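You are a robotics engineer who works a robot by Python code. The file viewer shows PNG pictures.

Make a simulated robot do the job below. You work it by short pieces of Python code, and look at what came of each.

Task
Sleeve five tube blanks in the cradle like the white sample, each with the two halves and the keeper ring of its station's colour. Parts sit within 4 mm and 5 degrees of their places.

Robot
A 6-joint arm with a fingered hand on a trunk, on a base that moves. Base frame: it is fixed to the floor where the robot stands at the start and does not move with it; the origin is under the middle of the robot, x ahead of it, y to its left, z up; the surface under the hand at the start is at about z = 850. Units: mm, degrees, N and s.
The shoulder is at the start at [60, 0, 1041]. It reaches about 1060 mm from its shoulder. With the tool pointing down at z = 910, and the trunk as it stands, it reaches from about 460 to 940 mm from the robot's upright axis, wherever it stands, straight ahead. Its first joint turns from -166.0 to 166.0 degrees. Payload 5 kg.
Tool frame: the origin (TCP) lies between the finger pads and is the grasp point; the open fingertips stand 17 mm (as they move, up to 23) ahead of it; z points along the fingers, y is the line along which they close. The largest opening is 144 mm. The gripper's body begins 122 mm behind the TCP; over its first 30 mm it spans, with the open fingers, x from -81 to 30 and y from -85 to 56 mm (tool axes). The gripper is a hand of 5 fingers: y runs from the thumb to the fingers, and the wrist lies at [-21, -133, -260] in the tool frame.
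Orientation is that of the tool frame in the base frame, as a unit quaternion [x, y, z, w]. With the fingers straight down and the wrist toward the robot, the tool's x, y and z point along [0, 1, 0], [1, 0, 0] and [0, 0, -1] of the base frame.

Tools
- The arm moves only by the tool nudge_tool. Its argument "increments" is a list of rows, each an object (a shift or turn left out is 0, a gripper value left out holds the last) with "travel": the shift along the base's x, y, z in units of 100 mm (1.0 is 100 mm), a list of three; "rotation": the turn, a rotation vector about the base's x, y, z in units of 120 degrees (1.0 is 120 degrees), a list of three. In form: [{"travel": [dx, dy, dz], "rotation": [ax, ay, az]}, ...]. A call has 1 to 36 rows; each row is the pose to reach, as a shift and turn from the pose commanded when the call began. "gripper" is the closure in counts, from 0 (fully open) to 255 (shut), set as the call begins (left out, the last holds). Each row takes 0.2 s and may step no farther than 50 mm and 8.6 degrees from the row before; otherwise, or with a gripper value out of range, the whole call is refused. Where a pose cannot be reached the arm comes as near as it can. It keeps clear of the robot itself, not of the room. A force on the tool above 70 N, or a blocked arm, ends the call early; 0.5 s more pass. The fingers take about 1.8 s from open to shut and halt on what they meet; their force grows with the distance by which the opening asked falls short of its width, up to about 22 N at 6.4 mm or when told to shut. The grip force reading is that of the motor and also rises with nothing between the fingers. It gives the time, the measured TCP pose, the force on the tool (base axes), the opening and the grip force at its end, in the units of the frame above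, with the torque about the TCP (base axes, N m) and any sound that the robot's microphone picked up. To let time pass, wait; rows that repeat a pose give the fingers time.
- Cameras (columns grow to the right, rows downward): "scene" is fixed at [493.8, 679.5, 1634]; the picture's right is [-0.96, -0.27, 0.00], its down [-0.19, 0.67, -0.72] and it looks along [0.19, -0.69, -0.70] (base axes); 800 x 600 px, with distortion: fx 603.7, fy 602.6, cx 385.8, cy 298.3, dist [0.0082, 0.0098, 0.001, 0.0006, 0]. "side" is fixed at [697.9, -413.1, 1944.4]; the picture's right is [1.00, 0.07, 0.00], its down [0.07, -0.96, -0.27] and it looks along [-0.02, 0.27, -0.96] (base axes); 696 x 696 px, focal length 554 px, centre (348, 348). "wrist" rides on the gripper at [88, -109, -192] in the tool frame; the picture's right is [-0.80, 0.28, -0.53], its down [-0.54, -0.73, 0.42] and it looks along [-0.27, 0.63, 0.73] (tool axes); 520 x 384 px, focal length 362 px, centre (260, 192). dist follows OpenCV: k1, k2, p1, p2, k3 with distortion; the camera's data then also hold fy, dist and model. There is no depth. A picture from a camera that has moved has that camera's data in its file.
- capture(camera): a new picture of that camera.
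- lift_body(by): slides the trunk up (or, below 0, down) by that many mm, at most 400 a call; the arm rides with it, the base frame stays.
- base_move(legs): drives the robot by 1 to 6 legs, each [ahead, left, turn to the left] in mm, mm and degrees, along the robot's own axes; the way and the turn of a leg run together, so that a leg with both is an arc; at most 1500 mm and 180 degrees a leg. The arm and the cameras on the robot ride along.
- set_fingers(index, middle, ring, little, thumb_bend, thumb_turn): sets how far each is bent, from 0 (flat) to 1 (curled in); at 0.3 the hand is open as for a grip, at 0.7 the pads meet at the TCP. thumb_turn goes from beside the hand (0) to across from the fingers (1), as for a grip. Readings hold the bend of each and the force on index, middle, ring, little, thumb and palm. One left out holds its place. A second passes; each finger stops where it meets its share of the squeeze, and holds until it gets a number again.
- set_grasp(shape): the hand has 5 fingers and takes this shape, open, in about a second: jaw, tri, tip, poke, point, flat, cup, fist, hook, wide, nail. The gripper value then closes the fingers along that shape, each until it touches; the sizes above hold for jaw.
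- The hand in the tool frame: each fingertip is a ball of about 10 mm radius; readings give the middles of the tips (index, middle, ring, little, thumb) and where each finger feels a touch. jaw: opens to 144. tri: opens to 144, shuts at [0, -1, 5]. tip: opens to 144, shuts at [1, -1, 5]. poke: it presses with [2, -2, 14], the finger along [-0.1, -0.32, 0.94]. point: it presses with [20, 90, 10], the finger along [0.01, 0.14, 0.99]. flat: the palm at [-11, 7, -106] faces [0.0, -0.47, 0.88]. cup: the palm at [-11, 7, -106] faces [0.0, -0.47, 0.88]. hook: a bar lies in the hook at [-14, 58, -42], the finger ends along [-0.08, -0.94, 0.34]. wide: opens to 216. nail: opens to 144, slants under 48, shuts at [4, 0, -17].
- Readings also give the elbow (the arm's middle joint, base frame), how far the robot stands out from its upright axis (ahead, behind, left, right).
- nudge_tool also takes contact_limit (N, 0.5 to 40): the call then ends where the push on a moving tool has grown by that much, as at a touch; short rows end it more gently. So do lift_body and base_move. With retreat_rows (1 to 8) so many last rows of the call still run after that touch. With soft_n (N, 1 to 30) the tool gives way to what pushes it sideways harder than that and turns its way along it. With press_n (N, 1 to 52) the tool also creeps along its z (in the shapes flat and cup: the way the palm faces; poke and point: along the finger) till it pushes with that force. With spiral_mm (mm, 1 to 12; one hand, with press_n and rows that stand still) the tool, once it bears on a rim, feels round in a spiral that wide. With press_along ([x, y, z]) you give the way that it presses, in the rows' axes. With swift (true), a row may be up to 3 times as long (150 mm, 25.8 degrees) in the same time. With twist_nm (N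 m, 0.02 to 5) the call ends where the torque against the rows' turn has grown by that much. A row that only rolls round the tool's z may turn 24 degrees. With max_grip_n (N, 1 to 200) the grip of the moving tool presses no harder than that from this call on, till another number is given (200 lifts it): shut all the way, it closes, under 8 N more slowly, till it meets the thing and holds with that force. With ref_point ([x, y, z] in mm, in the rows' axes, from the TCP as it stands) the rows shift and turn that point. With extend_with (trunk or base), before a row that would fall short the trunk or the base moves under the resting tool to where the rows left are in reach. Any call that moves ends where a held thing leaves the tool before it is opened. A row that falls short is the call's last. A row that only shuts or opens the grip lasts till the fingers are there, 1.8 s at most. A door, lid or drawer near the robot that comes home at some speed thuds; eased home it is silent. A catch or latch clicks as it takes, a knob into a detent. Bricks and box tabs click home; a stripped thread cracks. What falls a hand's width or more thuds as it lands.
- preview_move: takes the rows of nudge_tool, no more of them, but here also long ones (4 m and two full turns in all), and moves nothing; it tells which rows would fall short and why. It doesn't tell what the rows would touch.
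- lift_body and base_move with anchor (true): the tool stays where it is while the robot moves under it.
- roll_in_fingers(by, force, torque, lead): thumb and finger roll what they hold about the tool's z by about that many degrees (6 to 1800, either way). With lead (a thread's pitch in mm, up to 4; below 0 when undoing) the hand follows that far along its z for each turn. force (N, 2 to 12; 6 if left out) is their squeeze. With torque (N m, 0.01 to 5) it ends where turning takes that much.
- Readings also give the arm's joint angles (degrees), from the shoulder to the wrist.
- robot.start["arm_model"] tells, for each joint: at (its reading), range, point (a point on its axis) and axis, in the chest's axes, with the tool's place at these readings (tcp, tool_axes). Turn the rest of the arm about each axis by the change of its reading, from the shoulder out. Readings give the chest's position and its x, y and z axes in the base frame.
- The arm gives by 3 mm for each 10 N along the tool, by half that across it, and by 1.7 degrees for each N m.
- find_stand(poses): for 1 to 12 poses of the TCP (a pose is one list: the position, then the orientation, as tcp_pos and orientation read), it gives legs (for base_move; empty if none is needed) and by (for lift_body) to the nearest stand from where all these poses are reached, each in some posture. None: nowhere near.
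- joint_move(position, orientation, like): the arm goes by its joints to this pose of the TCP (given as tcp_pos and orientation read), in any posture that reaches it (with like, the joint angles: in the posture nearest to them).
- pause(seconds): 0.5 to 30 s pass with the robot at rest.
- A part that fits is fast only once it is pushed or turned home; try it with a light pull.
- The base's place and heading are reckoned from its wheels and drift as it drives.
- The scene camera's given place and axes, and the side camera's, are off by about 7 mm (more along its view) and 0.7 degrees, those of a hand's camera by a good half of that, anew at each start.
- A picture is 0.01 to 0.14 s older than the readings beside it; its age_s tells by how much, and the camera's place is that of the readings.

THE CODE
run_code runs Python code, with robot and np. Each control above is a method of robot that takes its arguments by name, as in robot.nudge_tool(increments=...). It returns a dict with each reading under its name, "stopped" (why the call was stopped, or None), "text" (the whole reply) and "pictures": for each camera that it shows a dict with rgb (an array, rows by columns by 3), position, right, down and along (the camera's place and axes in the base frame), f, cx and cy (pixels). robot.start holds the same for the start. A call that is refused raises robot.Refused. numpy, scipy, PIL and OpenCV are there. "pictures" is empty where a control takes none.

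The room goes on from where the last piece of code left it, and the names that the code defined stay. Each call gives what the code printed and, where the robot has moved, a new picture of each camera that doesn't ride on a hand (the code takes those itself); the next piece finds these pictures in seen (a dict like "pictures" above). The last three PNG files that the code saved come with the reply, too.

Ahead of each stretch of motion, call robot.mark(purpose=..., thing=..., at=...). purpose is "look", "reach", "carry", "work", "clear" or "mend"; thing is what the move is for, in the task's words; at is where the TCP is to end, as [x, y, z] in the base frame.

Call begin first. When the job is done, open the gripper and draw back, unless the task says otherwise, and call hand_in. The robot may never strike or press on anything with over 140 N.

Request:
begin()

```text
The code runs in /workdir/runs/start0.
time_s: 0.0
tcp_pos: [390.3, -232.0, 1089.1]
orientation: [0.707, 0.707, 0.0, -0.001]
force: [-0.6, 0.2, -0.2]
torque: [-0.01, -0.01, 0.03]
width: 143.8
gripper_force: 0.0
shape: jaw
bend: [0.3, 0.3, 0.3, 0.3, 0.3, 0.97]
finger forces: [0.0, 0.0, 0.0, 0.1, 0.0, 0.0]
fingertips: [[9.3, 81.1, 5.7], [-15.7, 81.8, 5.5], [-39.1, 82.9, 0.1], [-60.2, 80.2, -26.1], [0.4, -83.2, 2.4]]
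joint angles: [52.0, -20.8, 0.0, 121.3, 14.2, 69.7, -83.4]
elbow: [3.2, 69.3, 1385.3]
trunk travel left (down, up): [-450.0, 140.0]
robot x, y, heading: [-2.5, -0.2, 0.2]
stands out: [499.0, 319.0, 319.0, 321.0]
chest position: [-1.1, 0.7, 1040.5]
chest axes: [[1.0, 0.0, -0.0001], [0.0, 1.0, 0.0], [0.0001, 0.0, 1.0]]
at 0 s; pictures: scene, side
```

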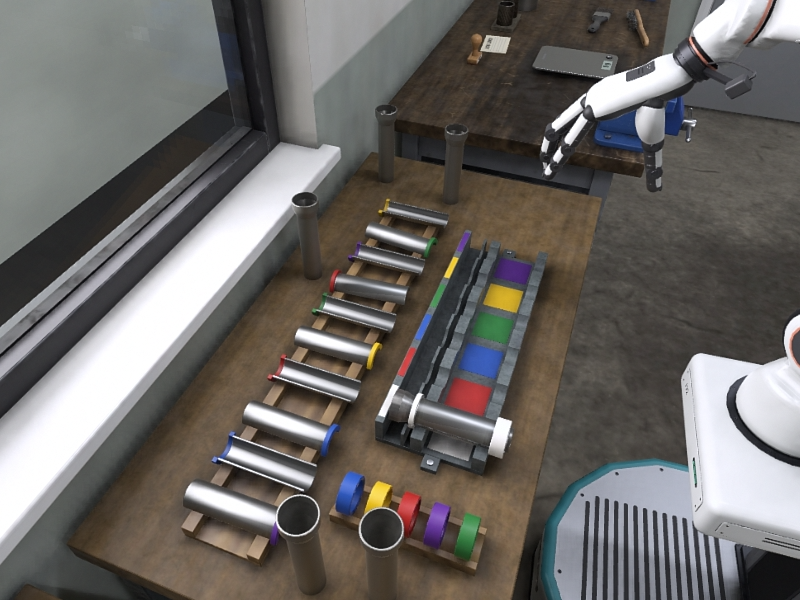

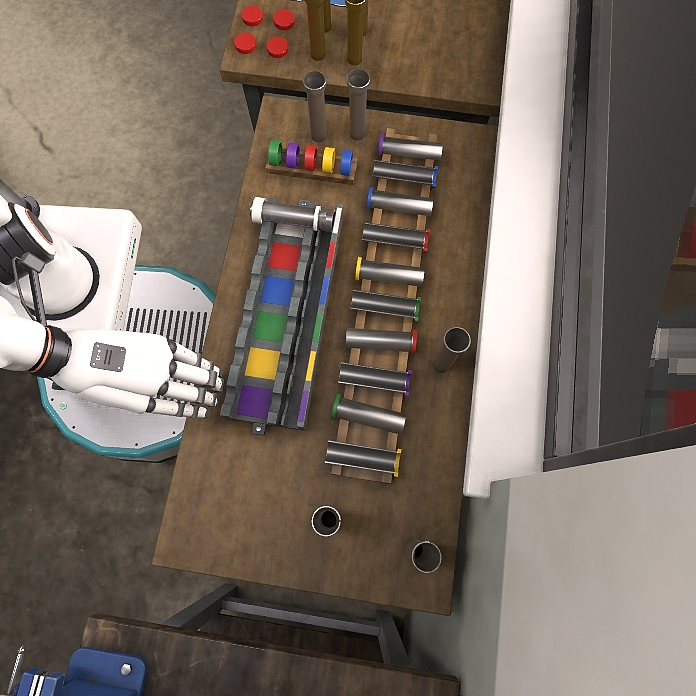

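```python
from PIL import Image
import cv2, json
print(robot.start.keys())
print(robot.start['arm_model'])
P0=robot.start['pictures']
for k,v in P0.items():
    print(k,{a:b for a,b in v.items() if a!='rgb'})
def crop(rgb,box,s,name):
    im=Image.fromarray(rgb).crop(box)
    im=im.resize((int(im.width*s),int(im.height*s)),Image.LANCZOS)
    im.save(name)
crop(P0['scene']['rgb'],(350,330,550,500),6,'a.png')
crop(P0['side']['rgb'],(220,120,400,290),6,'b.png')
crop(P0['scene']['rgb'],(160,330,400,600),4.5,'c.png')
```

```text
dict_keys(['stopped', 'text', 'time_s', 'tcp_pos', 'orientation', 'force', 'torque', 'width', 'gripper_force', 'shape', 'bend', 'finger forces', 'fingertips', 'joint angles', 'elbow', 'trunk travel left (down, up)', 'robot x, y, heading', 'stands out', 'chest position', 'chest axes', 'pictures', 'arm_model'])
{'at': [51.99, -20.75, 0.0, 121.27, 14.23, 69.69, -83.42], 'range': [[-164.0, 164.0], [-84.0, 118.0], [0.0, 0.0], [2.0, 147.0], [-164.0, 164.0], [-164.0, 164.0], [-172.0, 172.0]], 'point': [[59.9, 0.0, -171.4], [59.9, 0.0, 0.2], [36.7, 29.6, 99.5], [5.2, 69.9, 344.9], [89.1, -37.4, 359.4], [258.0, -253.5, 308.5], [300.2, -253.5, 252.6]], 'axis': [[0.0001, 0.0, -1.0], [0.7879, 0.6158, 0.0001], [0.0, 0.0, 0.0], [0.7879, 0.6158, 0.0001], [0.6055, -0.7747, -0.1825], [0.9881, 0.0988, 0.118], [0.6016, -0.0004, -0.7988]], 'slides': [False, False, False, False, False, False, False], 'tcp': [391.3, -232.3, 48.3], 'tool_axes': [[0.0004, 1.0, -0.0003], [1.0, -0.0004, -0.0002], [-0.0002, -0.0003, -1.0]]}
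scene {'position': array([ 493.8,  679.5, 1634. ]), 'right': array([-0.9636, -0.2672,  0.    ]), 'down': array([-0.1865,  0.6727, -0.716 ]), 'along': array([ 0.1913, -0.69  , -0.6981]), 'f': 603.7, 'cx': 385.8, 'cy': 298.3, 'fy': 602.6, 'dist': array([0.0082, 0.0098, 0.001 , 0.0006, 0.    ]), 'model': 'radial', 'age_s': 0.032}
wrist {'position': array([ 282.9, -144.9, 1280.6]), 'right': array([ 0.2842, -0.7971,  0.5329]), 'down': array([-0.7258, -0.5419, -0.4236]), 'along': array([ 0.6264, -0.2664, -0.7326]), 'f': 362.1, 'cx': 260.0, 'cy': 192.0, 'age_s': 0.042}
side {'position': array([ 697.9, -413.1, 1944.4]), 'right': array([0.9976, 0.0699, 0.    ]), 'down': array([ 0.0673, -0.9597, -0.273 ]), 'along': array([-0.0191,  0.2723, -0.962 ]), 'f': 553.9, 'cx': 348.0, 'cy': 348.0, 'age_s': 0.018}
at 0 s; pictures: a.png, b.png, c.png
```

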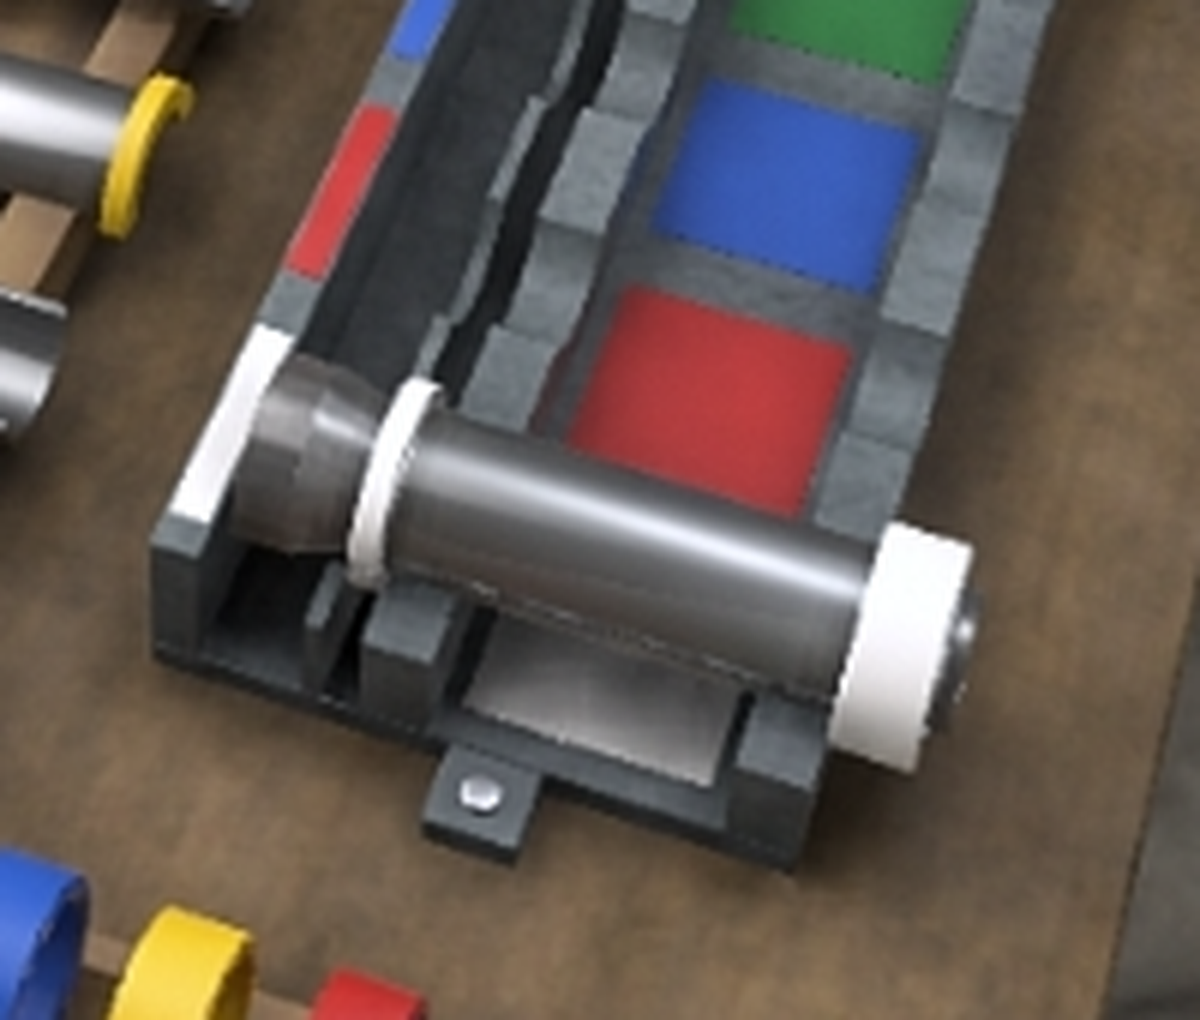

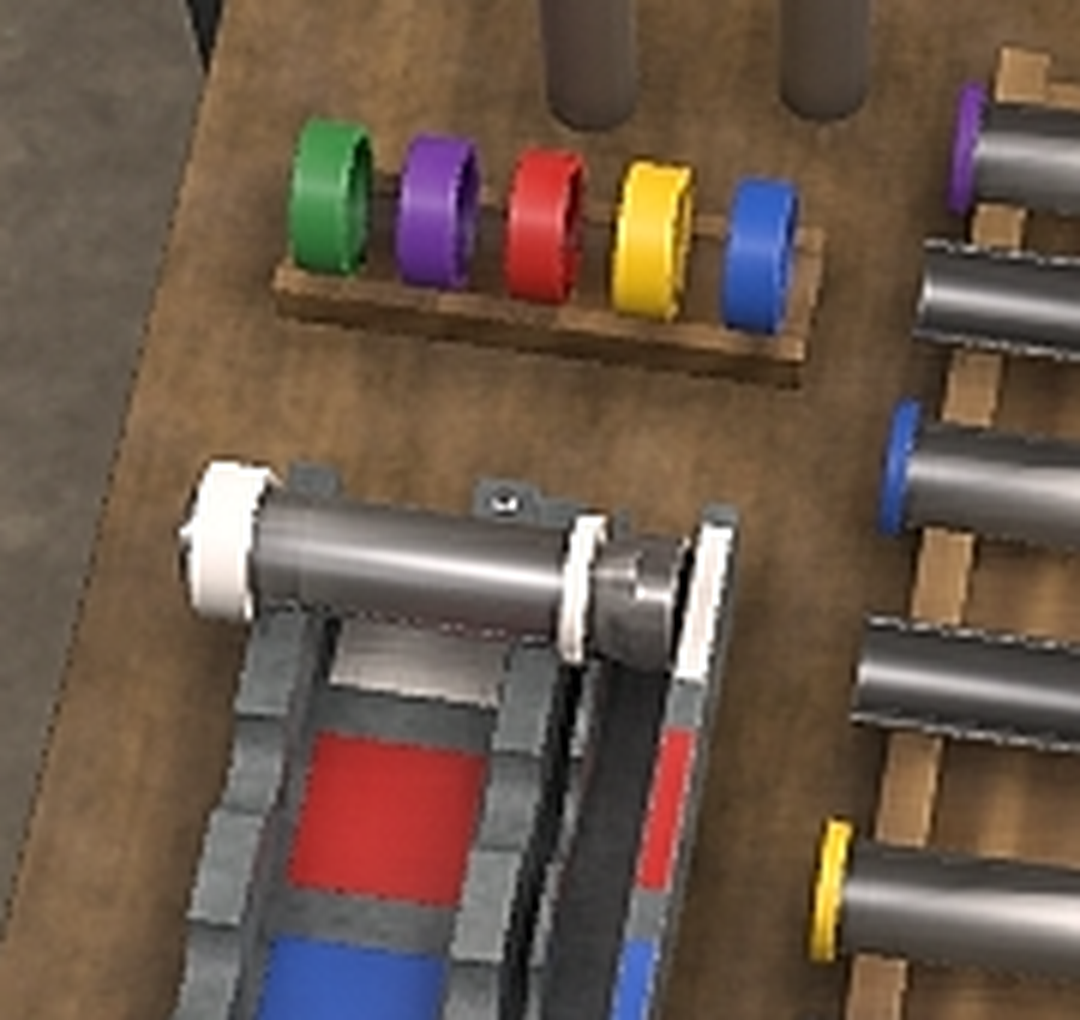

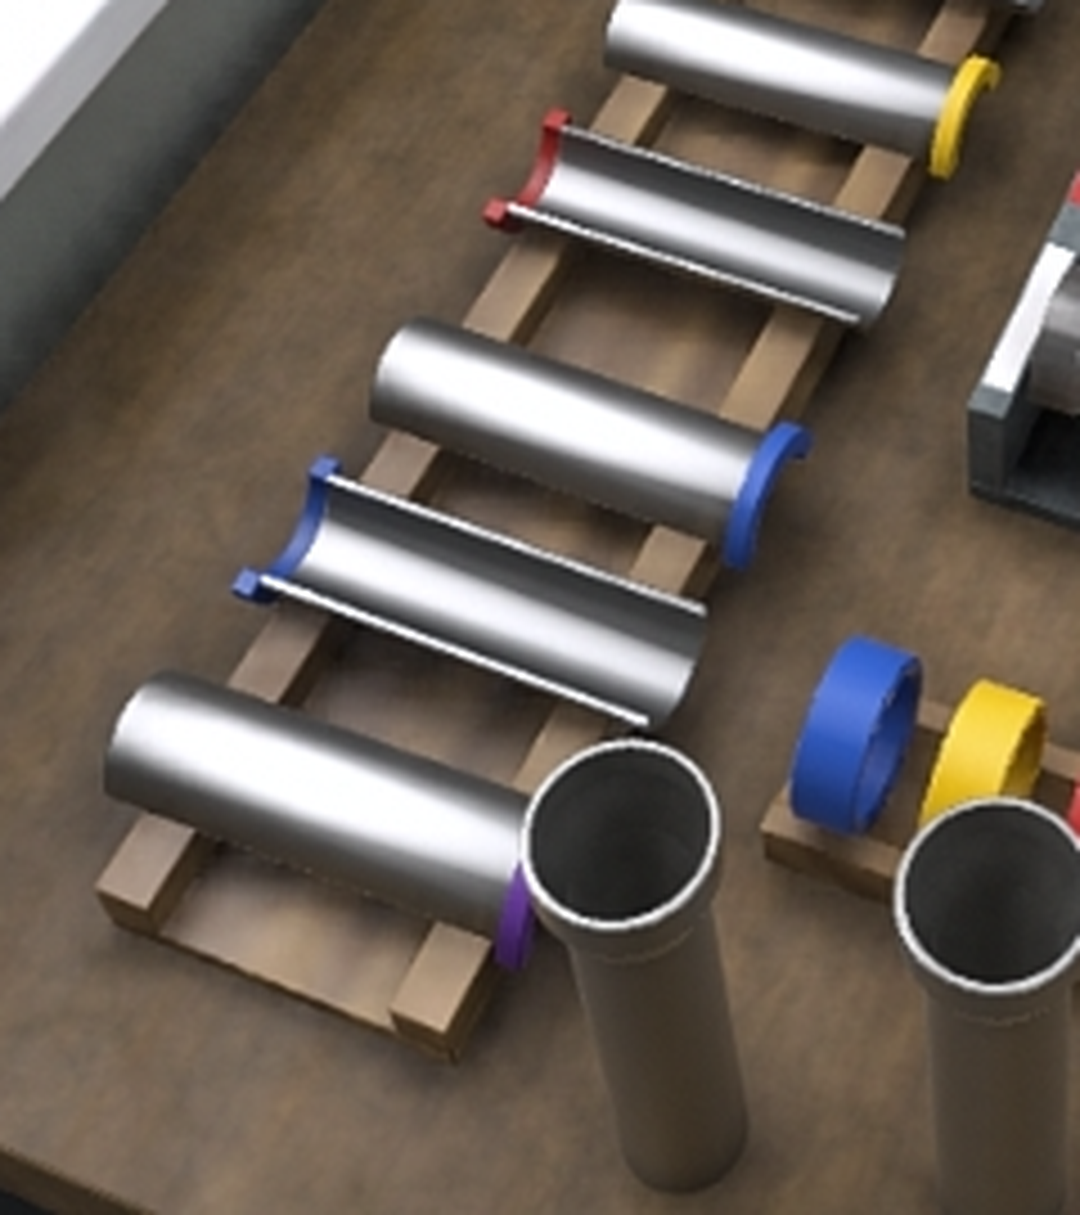

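```python
Image.fromarray(P0['wrist']['rgb']).resize((1040,768),Image.LANCZOS).save('a.png')
crop(P0['side']['rgb'],(210,280,490,590),4,'b.png')
crop(P0['scene']['rgb'],(280,90,560,360),4,'c.png')
```

```text
at 0 s; pictures: a.png, b.png, c.png
```

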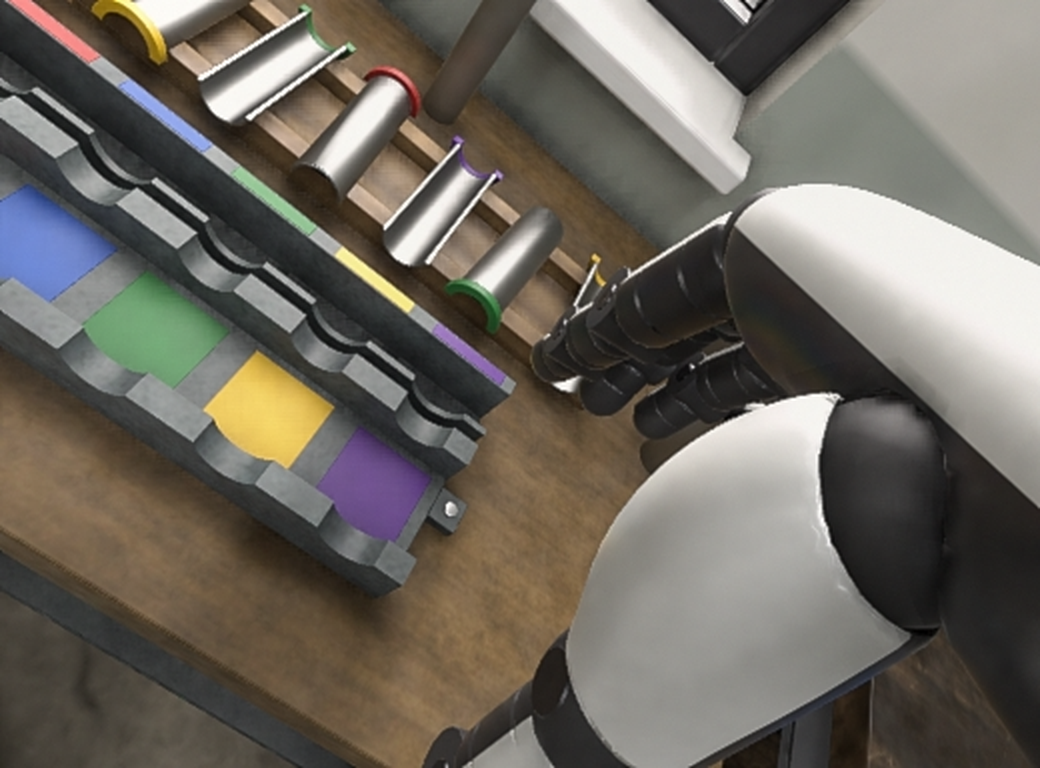

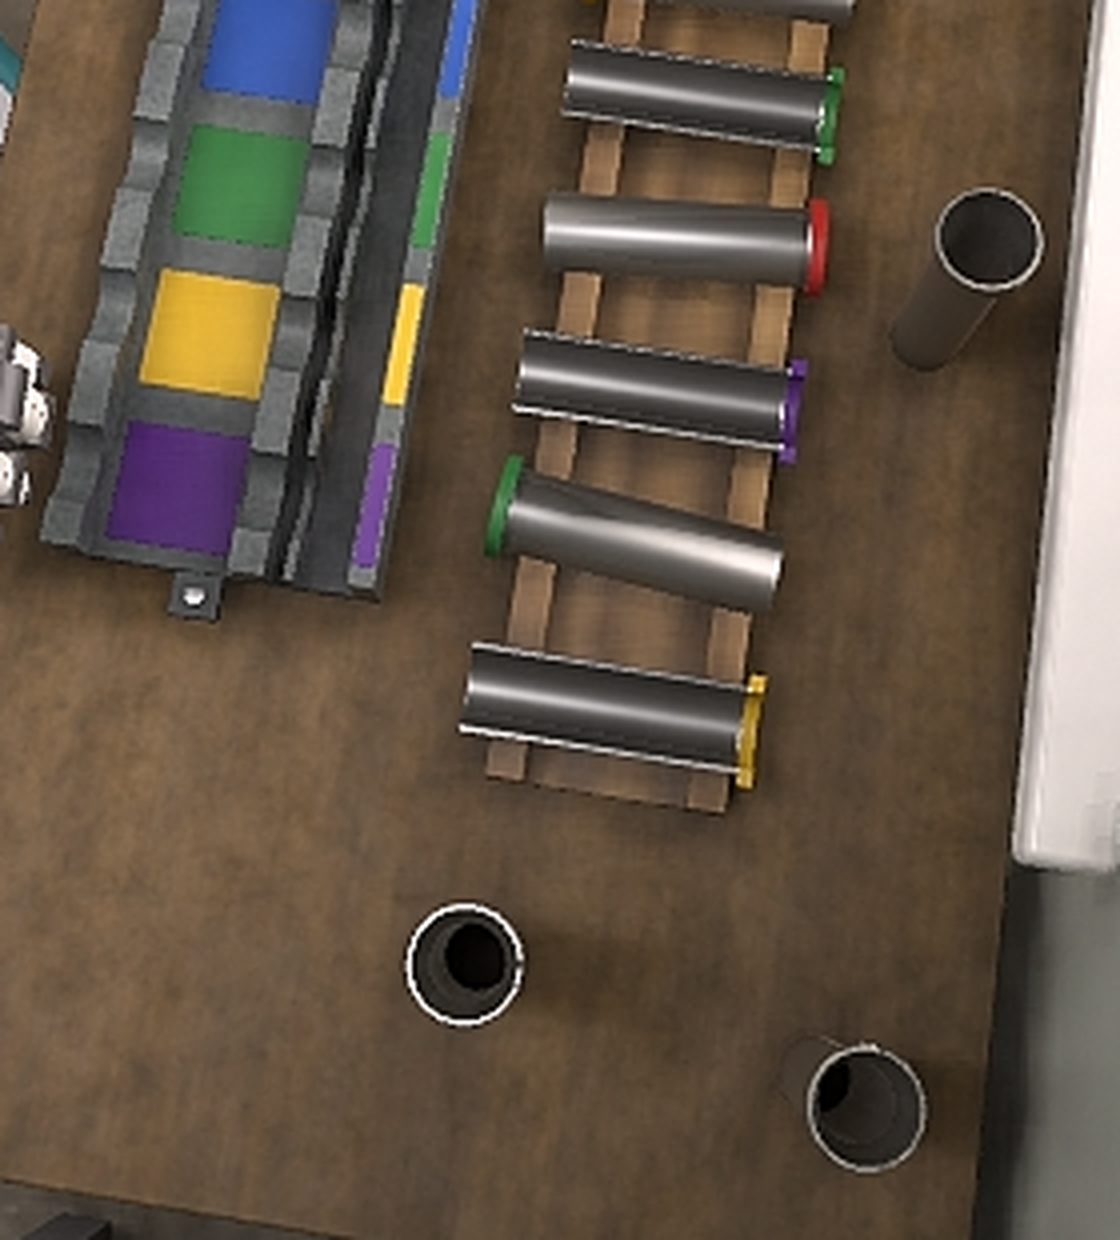

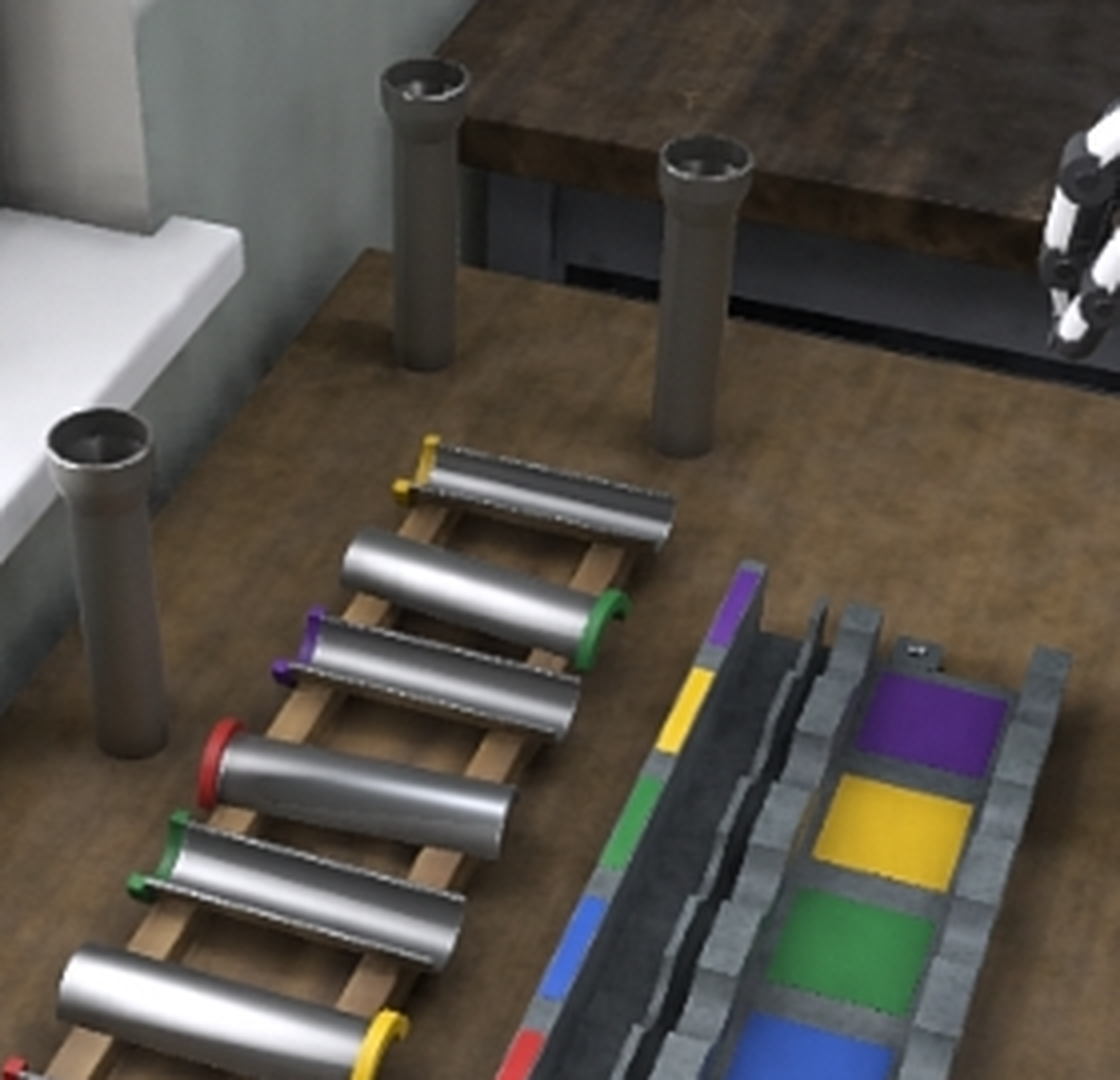

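```python
from scipy.spatial.transform import Rotation as Rot
from scipy.optimize import least_squares
np.set_printoptions(precision=1,suppress=True,linewidth=160)
def camR(c):
    R=np.array([c['right'],c['down'],c['along']],float)
    U,_,Vt=np.linalg.svd(R); return U@Vt
def proj(c,P):
    P=np.atleast_2d(np.array(P,float))
    q=(P-c['position'])@camR(c).T
    x=q[:,0]/q[:,2]; y=q[:,1]/q[:,2]
    if 'dist' in c and c['dist'] is not None:
        k1,k2,p1,p2,k3=c['dist']; r2=x*x+y*y
        d=1+k1*r2+k2*r2**2+k3*r2**3
        x,y=x*d+2*p1*x*y+p2*(r2+2*x*x), y*d+p1*(r2+2*y*y)+2*p2*x*y
    return np.stack([c['f']*x+c['cx'],c.get('fy',c['f'])*y+c['cy']],1)
def ray(c,uv):
    x=(uv[0]-c['cx'])/c['f']; y=(uv[1]-c['cy'])/c.get('fy',c['f'])
    if 'dist' in c and c['dist'] is not None:
        x0,y0=x,y;k1,k2,p1,p2,k3=c['dist']
        for _ in range(8):
            r2=x*x+y*y; d=1+k1*r2+k2*r2**2+k3*r2**3
            x,y=(x0-2*p1*x*y-p2*(r2+2*x*x))/d,(y0-p1*(r2+2*y*y)-2*p2*x*y)/d
    d=camR(c).T@np.array([x,y,1.]); return d/np.linalg.norm(d)
def onz(c,uv,z):
    d=ray(c,uv); return c['position']+d*(z-c['position'][2])/d[2]
def tri(obs):
    A=np.zeros((3,3));b=np.zeros(3)
    for c,uv in obs:
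        d=ray(c,uv);M=np.eye(3)-np.outer(d,d);A+=M;b+=M@c['position']
    P=np.linalg.solve(A,b)
    return P,[proj(c,P)[0]-np.array(uv) for c,uv in obs]
SC,SD,W0=P0['scene'],P0['side'],P0['wrist']
pts={'tubeA':((298,516),(358,78.5)),'tubeB':((381.5,528),(314.5,80)),'tubeC':((305,199.5),(457,339.5)),'tubeD':((456.5,129.5),(326,521)),'tubeE':((386,110),(426.5,557)),
'screw1':((430,462),(304,203.5)),'screw2':((509.5,252.5),(258.5,429)),'blue':((481,361),(277,291)),'yellow':((503.5,298),(262.5,363.5))}
for k,(a,b) in pts.items():
    print(k,*tri([(SC,a),(SD,b)]))
r=robot.capture(camera='scene'); print(r.keys()); 
a=r['pictures']['scene']['rgb'].astype(float)-SC['rgb']
print(a.std(), r['text'])
```

```text
tubeA [ 662.   415.6 1017.3] [array([1.9, 0.2]), array([ 1. , -0.3])]
tubeB [ 573.8  404.8 1017.8] [array([0.9, 0.1]), array([ 0.4, -0.1])]
tubeC [ 865.2 -124.6 1023.5] [array([-1.2, -0.3]), array([-1.2,  0.3])]
tubeD [ 659.8 -440.5 1020.8] [array([-2.4, -0. ]), array([-3.1,  0.3])]
tubeE [ 821.  -483.3 1021.4] [array([-2.3, -0.3]), array([-3.2,  0.4])]
screw1 [555.7 219.3 854.8] [array([-0.3, -0. ]), array([-0.2,  0. ])]
screw2 [ 508.1 -282.4  854.9] [array([-2.3,  0.1]), array([-2.3,  0.1])]
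blue [516.   10.1 852.5] [array([-1.2, -0. ]), array([-0.9,  0. ])]
yellow [ 501.6 -149.6  853.8] [array([-2.1,  0. ]), array([-1.9,  0.1])]
dict_keys(['stopped', 'text', 'taken', 'pictures'])
1.078947588256972 taken
at 0 s; pictures: none, as the robot has not moved
```

```python
from PIL import ImageDraw
def avgcap(cam,n=4):
    ps=[robot.capture(camera=cam)['pictures'][cam] for _ in range(n)]
    c=dict(ps[-1]); c['rgb']=np.mean([p['rgb'].astype(float) for p in ps],0).round().astype(np.uint8); return c
SC=avgcap('scene');SD=avgcap('side');W0=avgcap('wrist')
def zoom(c,box,s,name,lines=(),pts=(),gamma=1.0,tick=10):
    # pixel centre convention: pixel i has its centre at coordinate i
    rgb=c['rgb'] if isinstance(c,dict) else c
    if gamma!=1: rgb=(255*(rgb/255.)**gamma).astype(np.uint8)
    x0,y0,x1,y1=[int(b) for b in box]
    im=Image.fromarray(rgb).crop((x0,y0,x1,y1)); im=im.resize((int(im.width*s),int(im.height*s)),Image.BICUBIC)
    d=ImageDraw.Draw(im)
    T=lambda p:((p[0]-x0+0.5)*s,(p[1]-y0+0.5)*s)
    for x in range((x0//tick+1)*tick,x1,tick):
        X=T((x,0))[0]; d.line([(X,0),(X,8)],fill=(255,255,0)); d.text((X-8,9),str(x),fill=(255,255,0))
    for y in range((y0//tick+1)*tick,y1,tick):
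        Y=T((0,y))[1]; d.line([(0,Y),(8,Y)],fill=(255,255,0)); d.text((10,Y-5),str(y),fill=(255,255,0))
    for L in lines:
        col=(0,255,255)
        if isinstance(L,tuple): L,col=L
        d.line([T(p) for p in L],fill=col,width=1)
    for p in pts:
        X,Y=T(p); d.line([(X-5,Y),(X+5,Y)],fill=(255,0,255)); d.line([(X,Y-5),(X,Y+5)],fill=(255,0,255))
    if name: im.save(name)
    return im
zoom(SC,(370,370,520,480),8,'a.png',gamma=0.7)
zoom(SD,(240,190,350,280),10,'b.png',gamma=0.7)
zoom(W0,(0,120,270,310),5,'c.png',gamma=0.7)
```

```text
at 0 s; pictures: a.png, b.png, c.png
```

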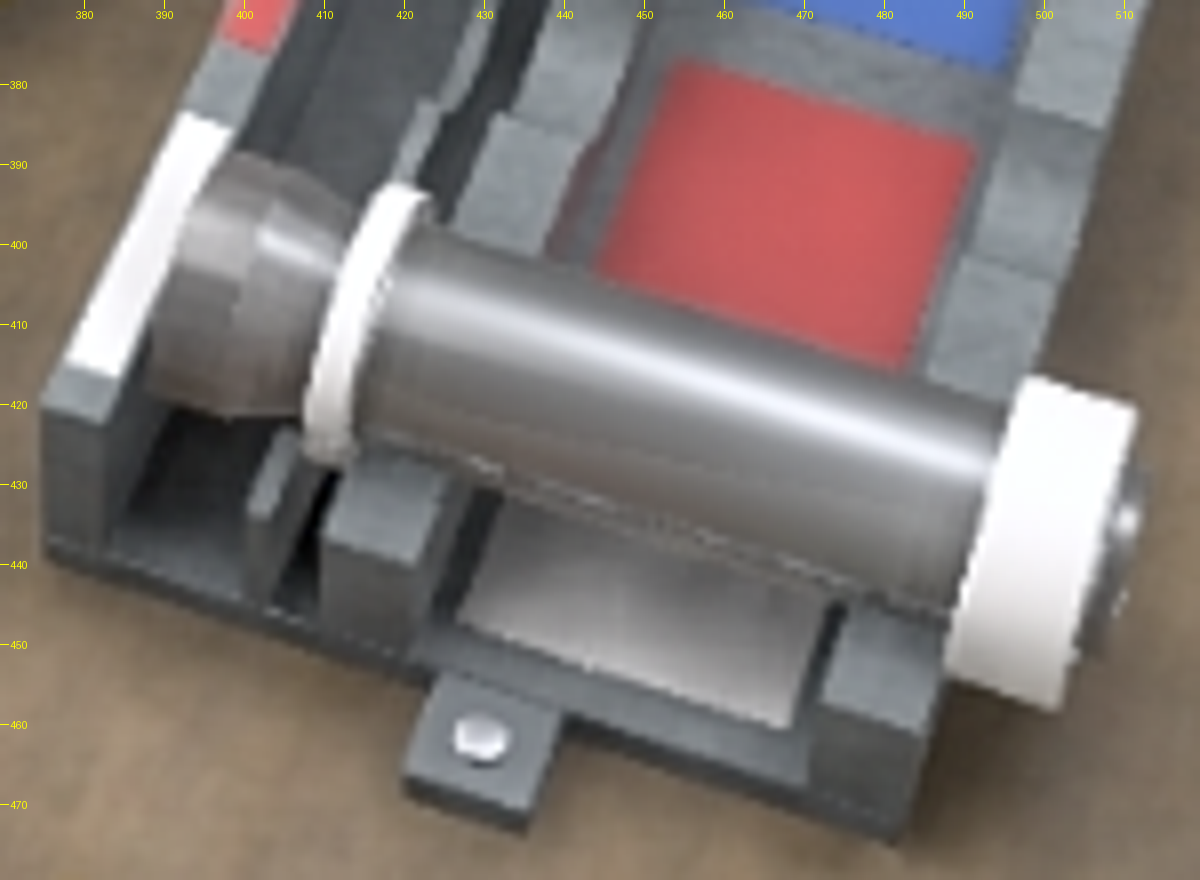

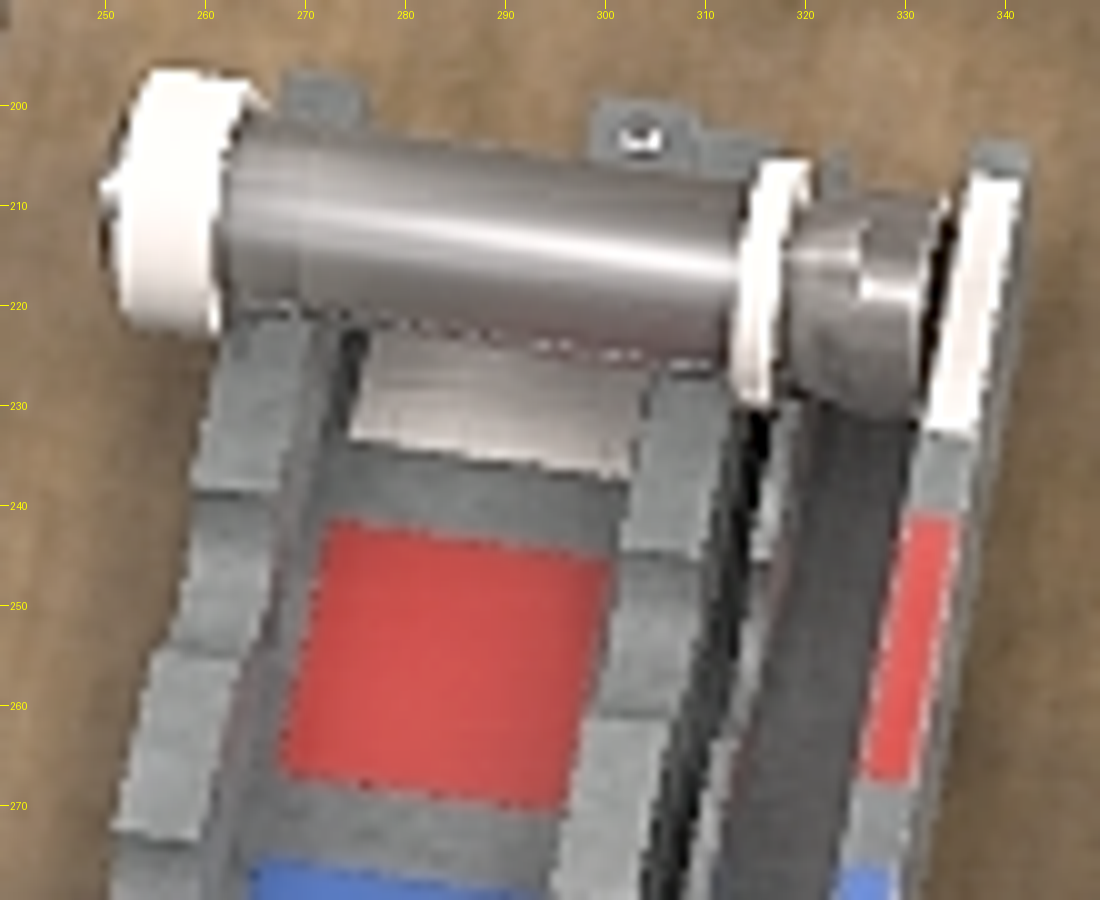

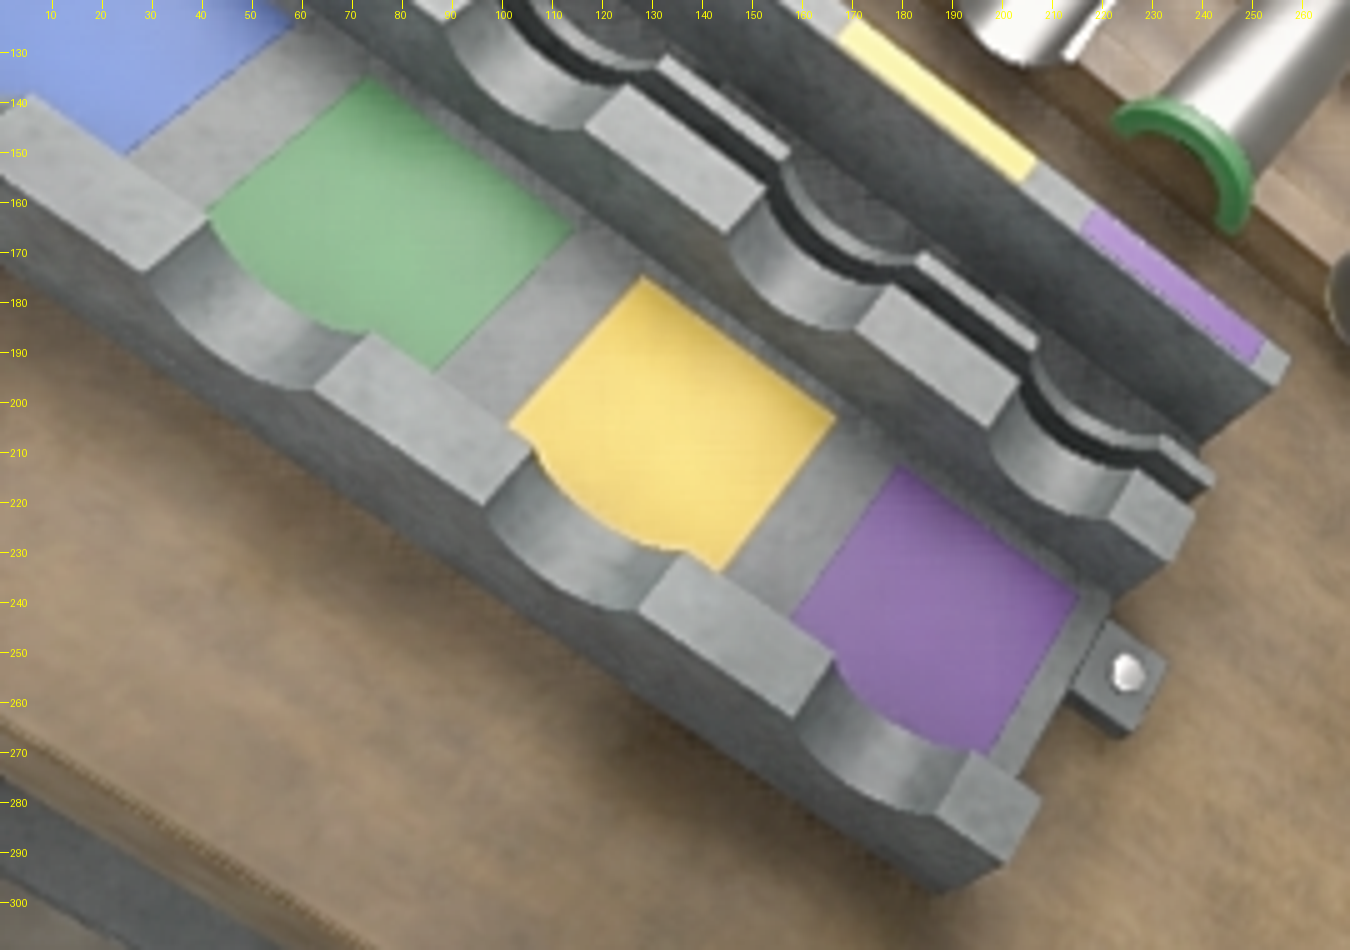

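```python
zoom(SC,(400,220,560,400),7,'a.png',gamma=0.8)
zoom(SD,(210,270,340,440),8,'b.png',gamma=0.8)
zoom(W0,(0,0,320,180),4,'c.png',gamma=0.8)
```

```text
at 0 s; pictures: a.png, b.png, c.png
```

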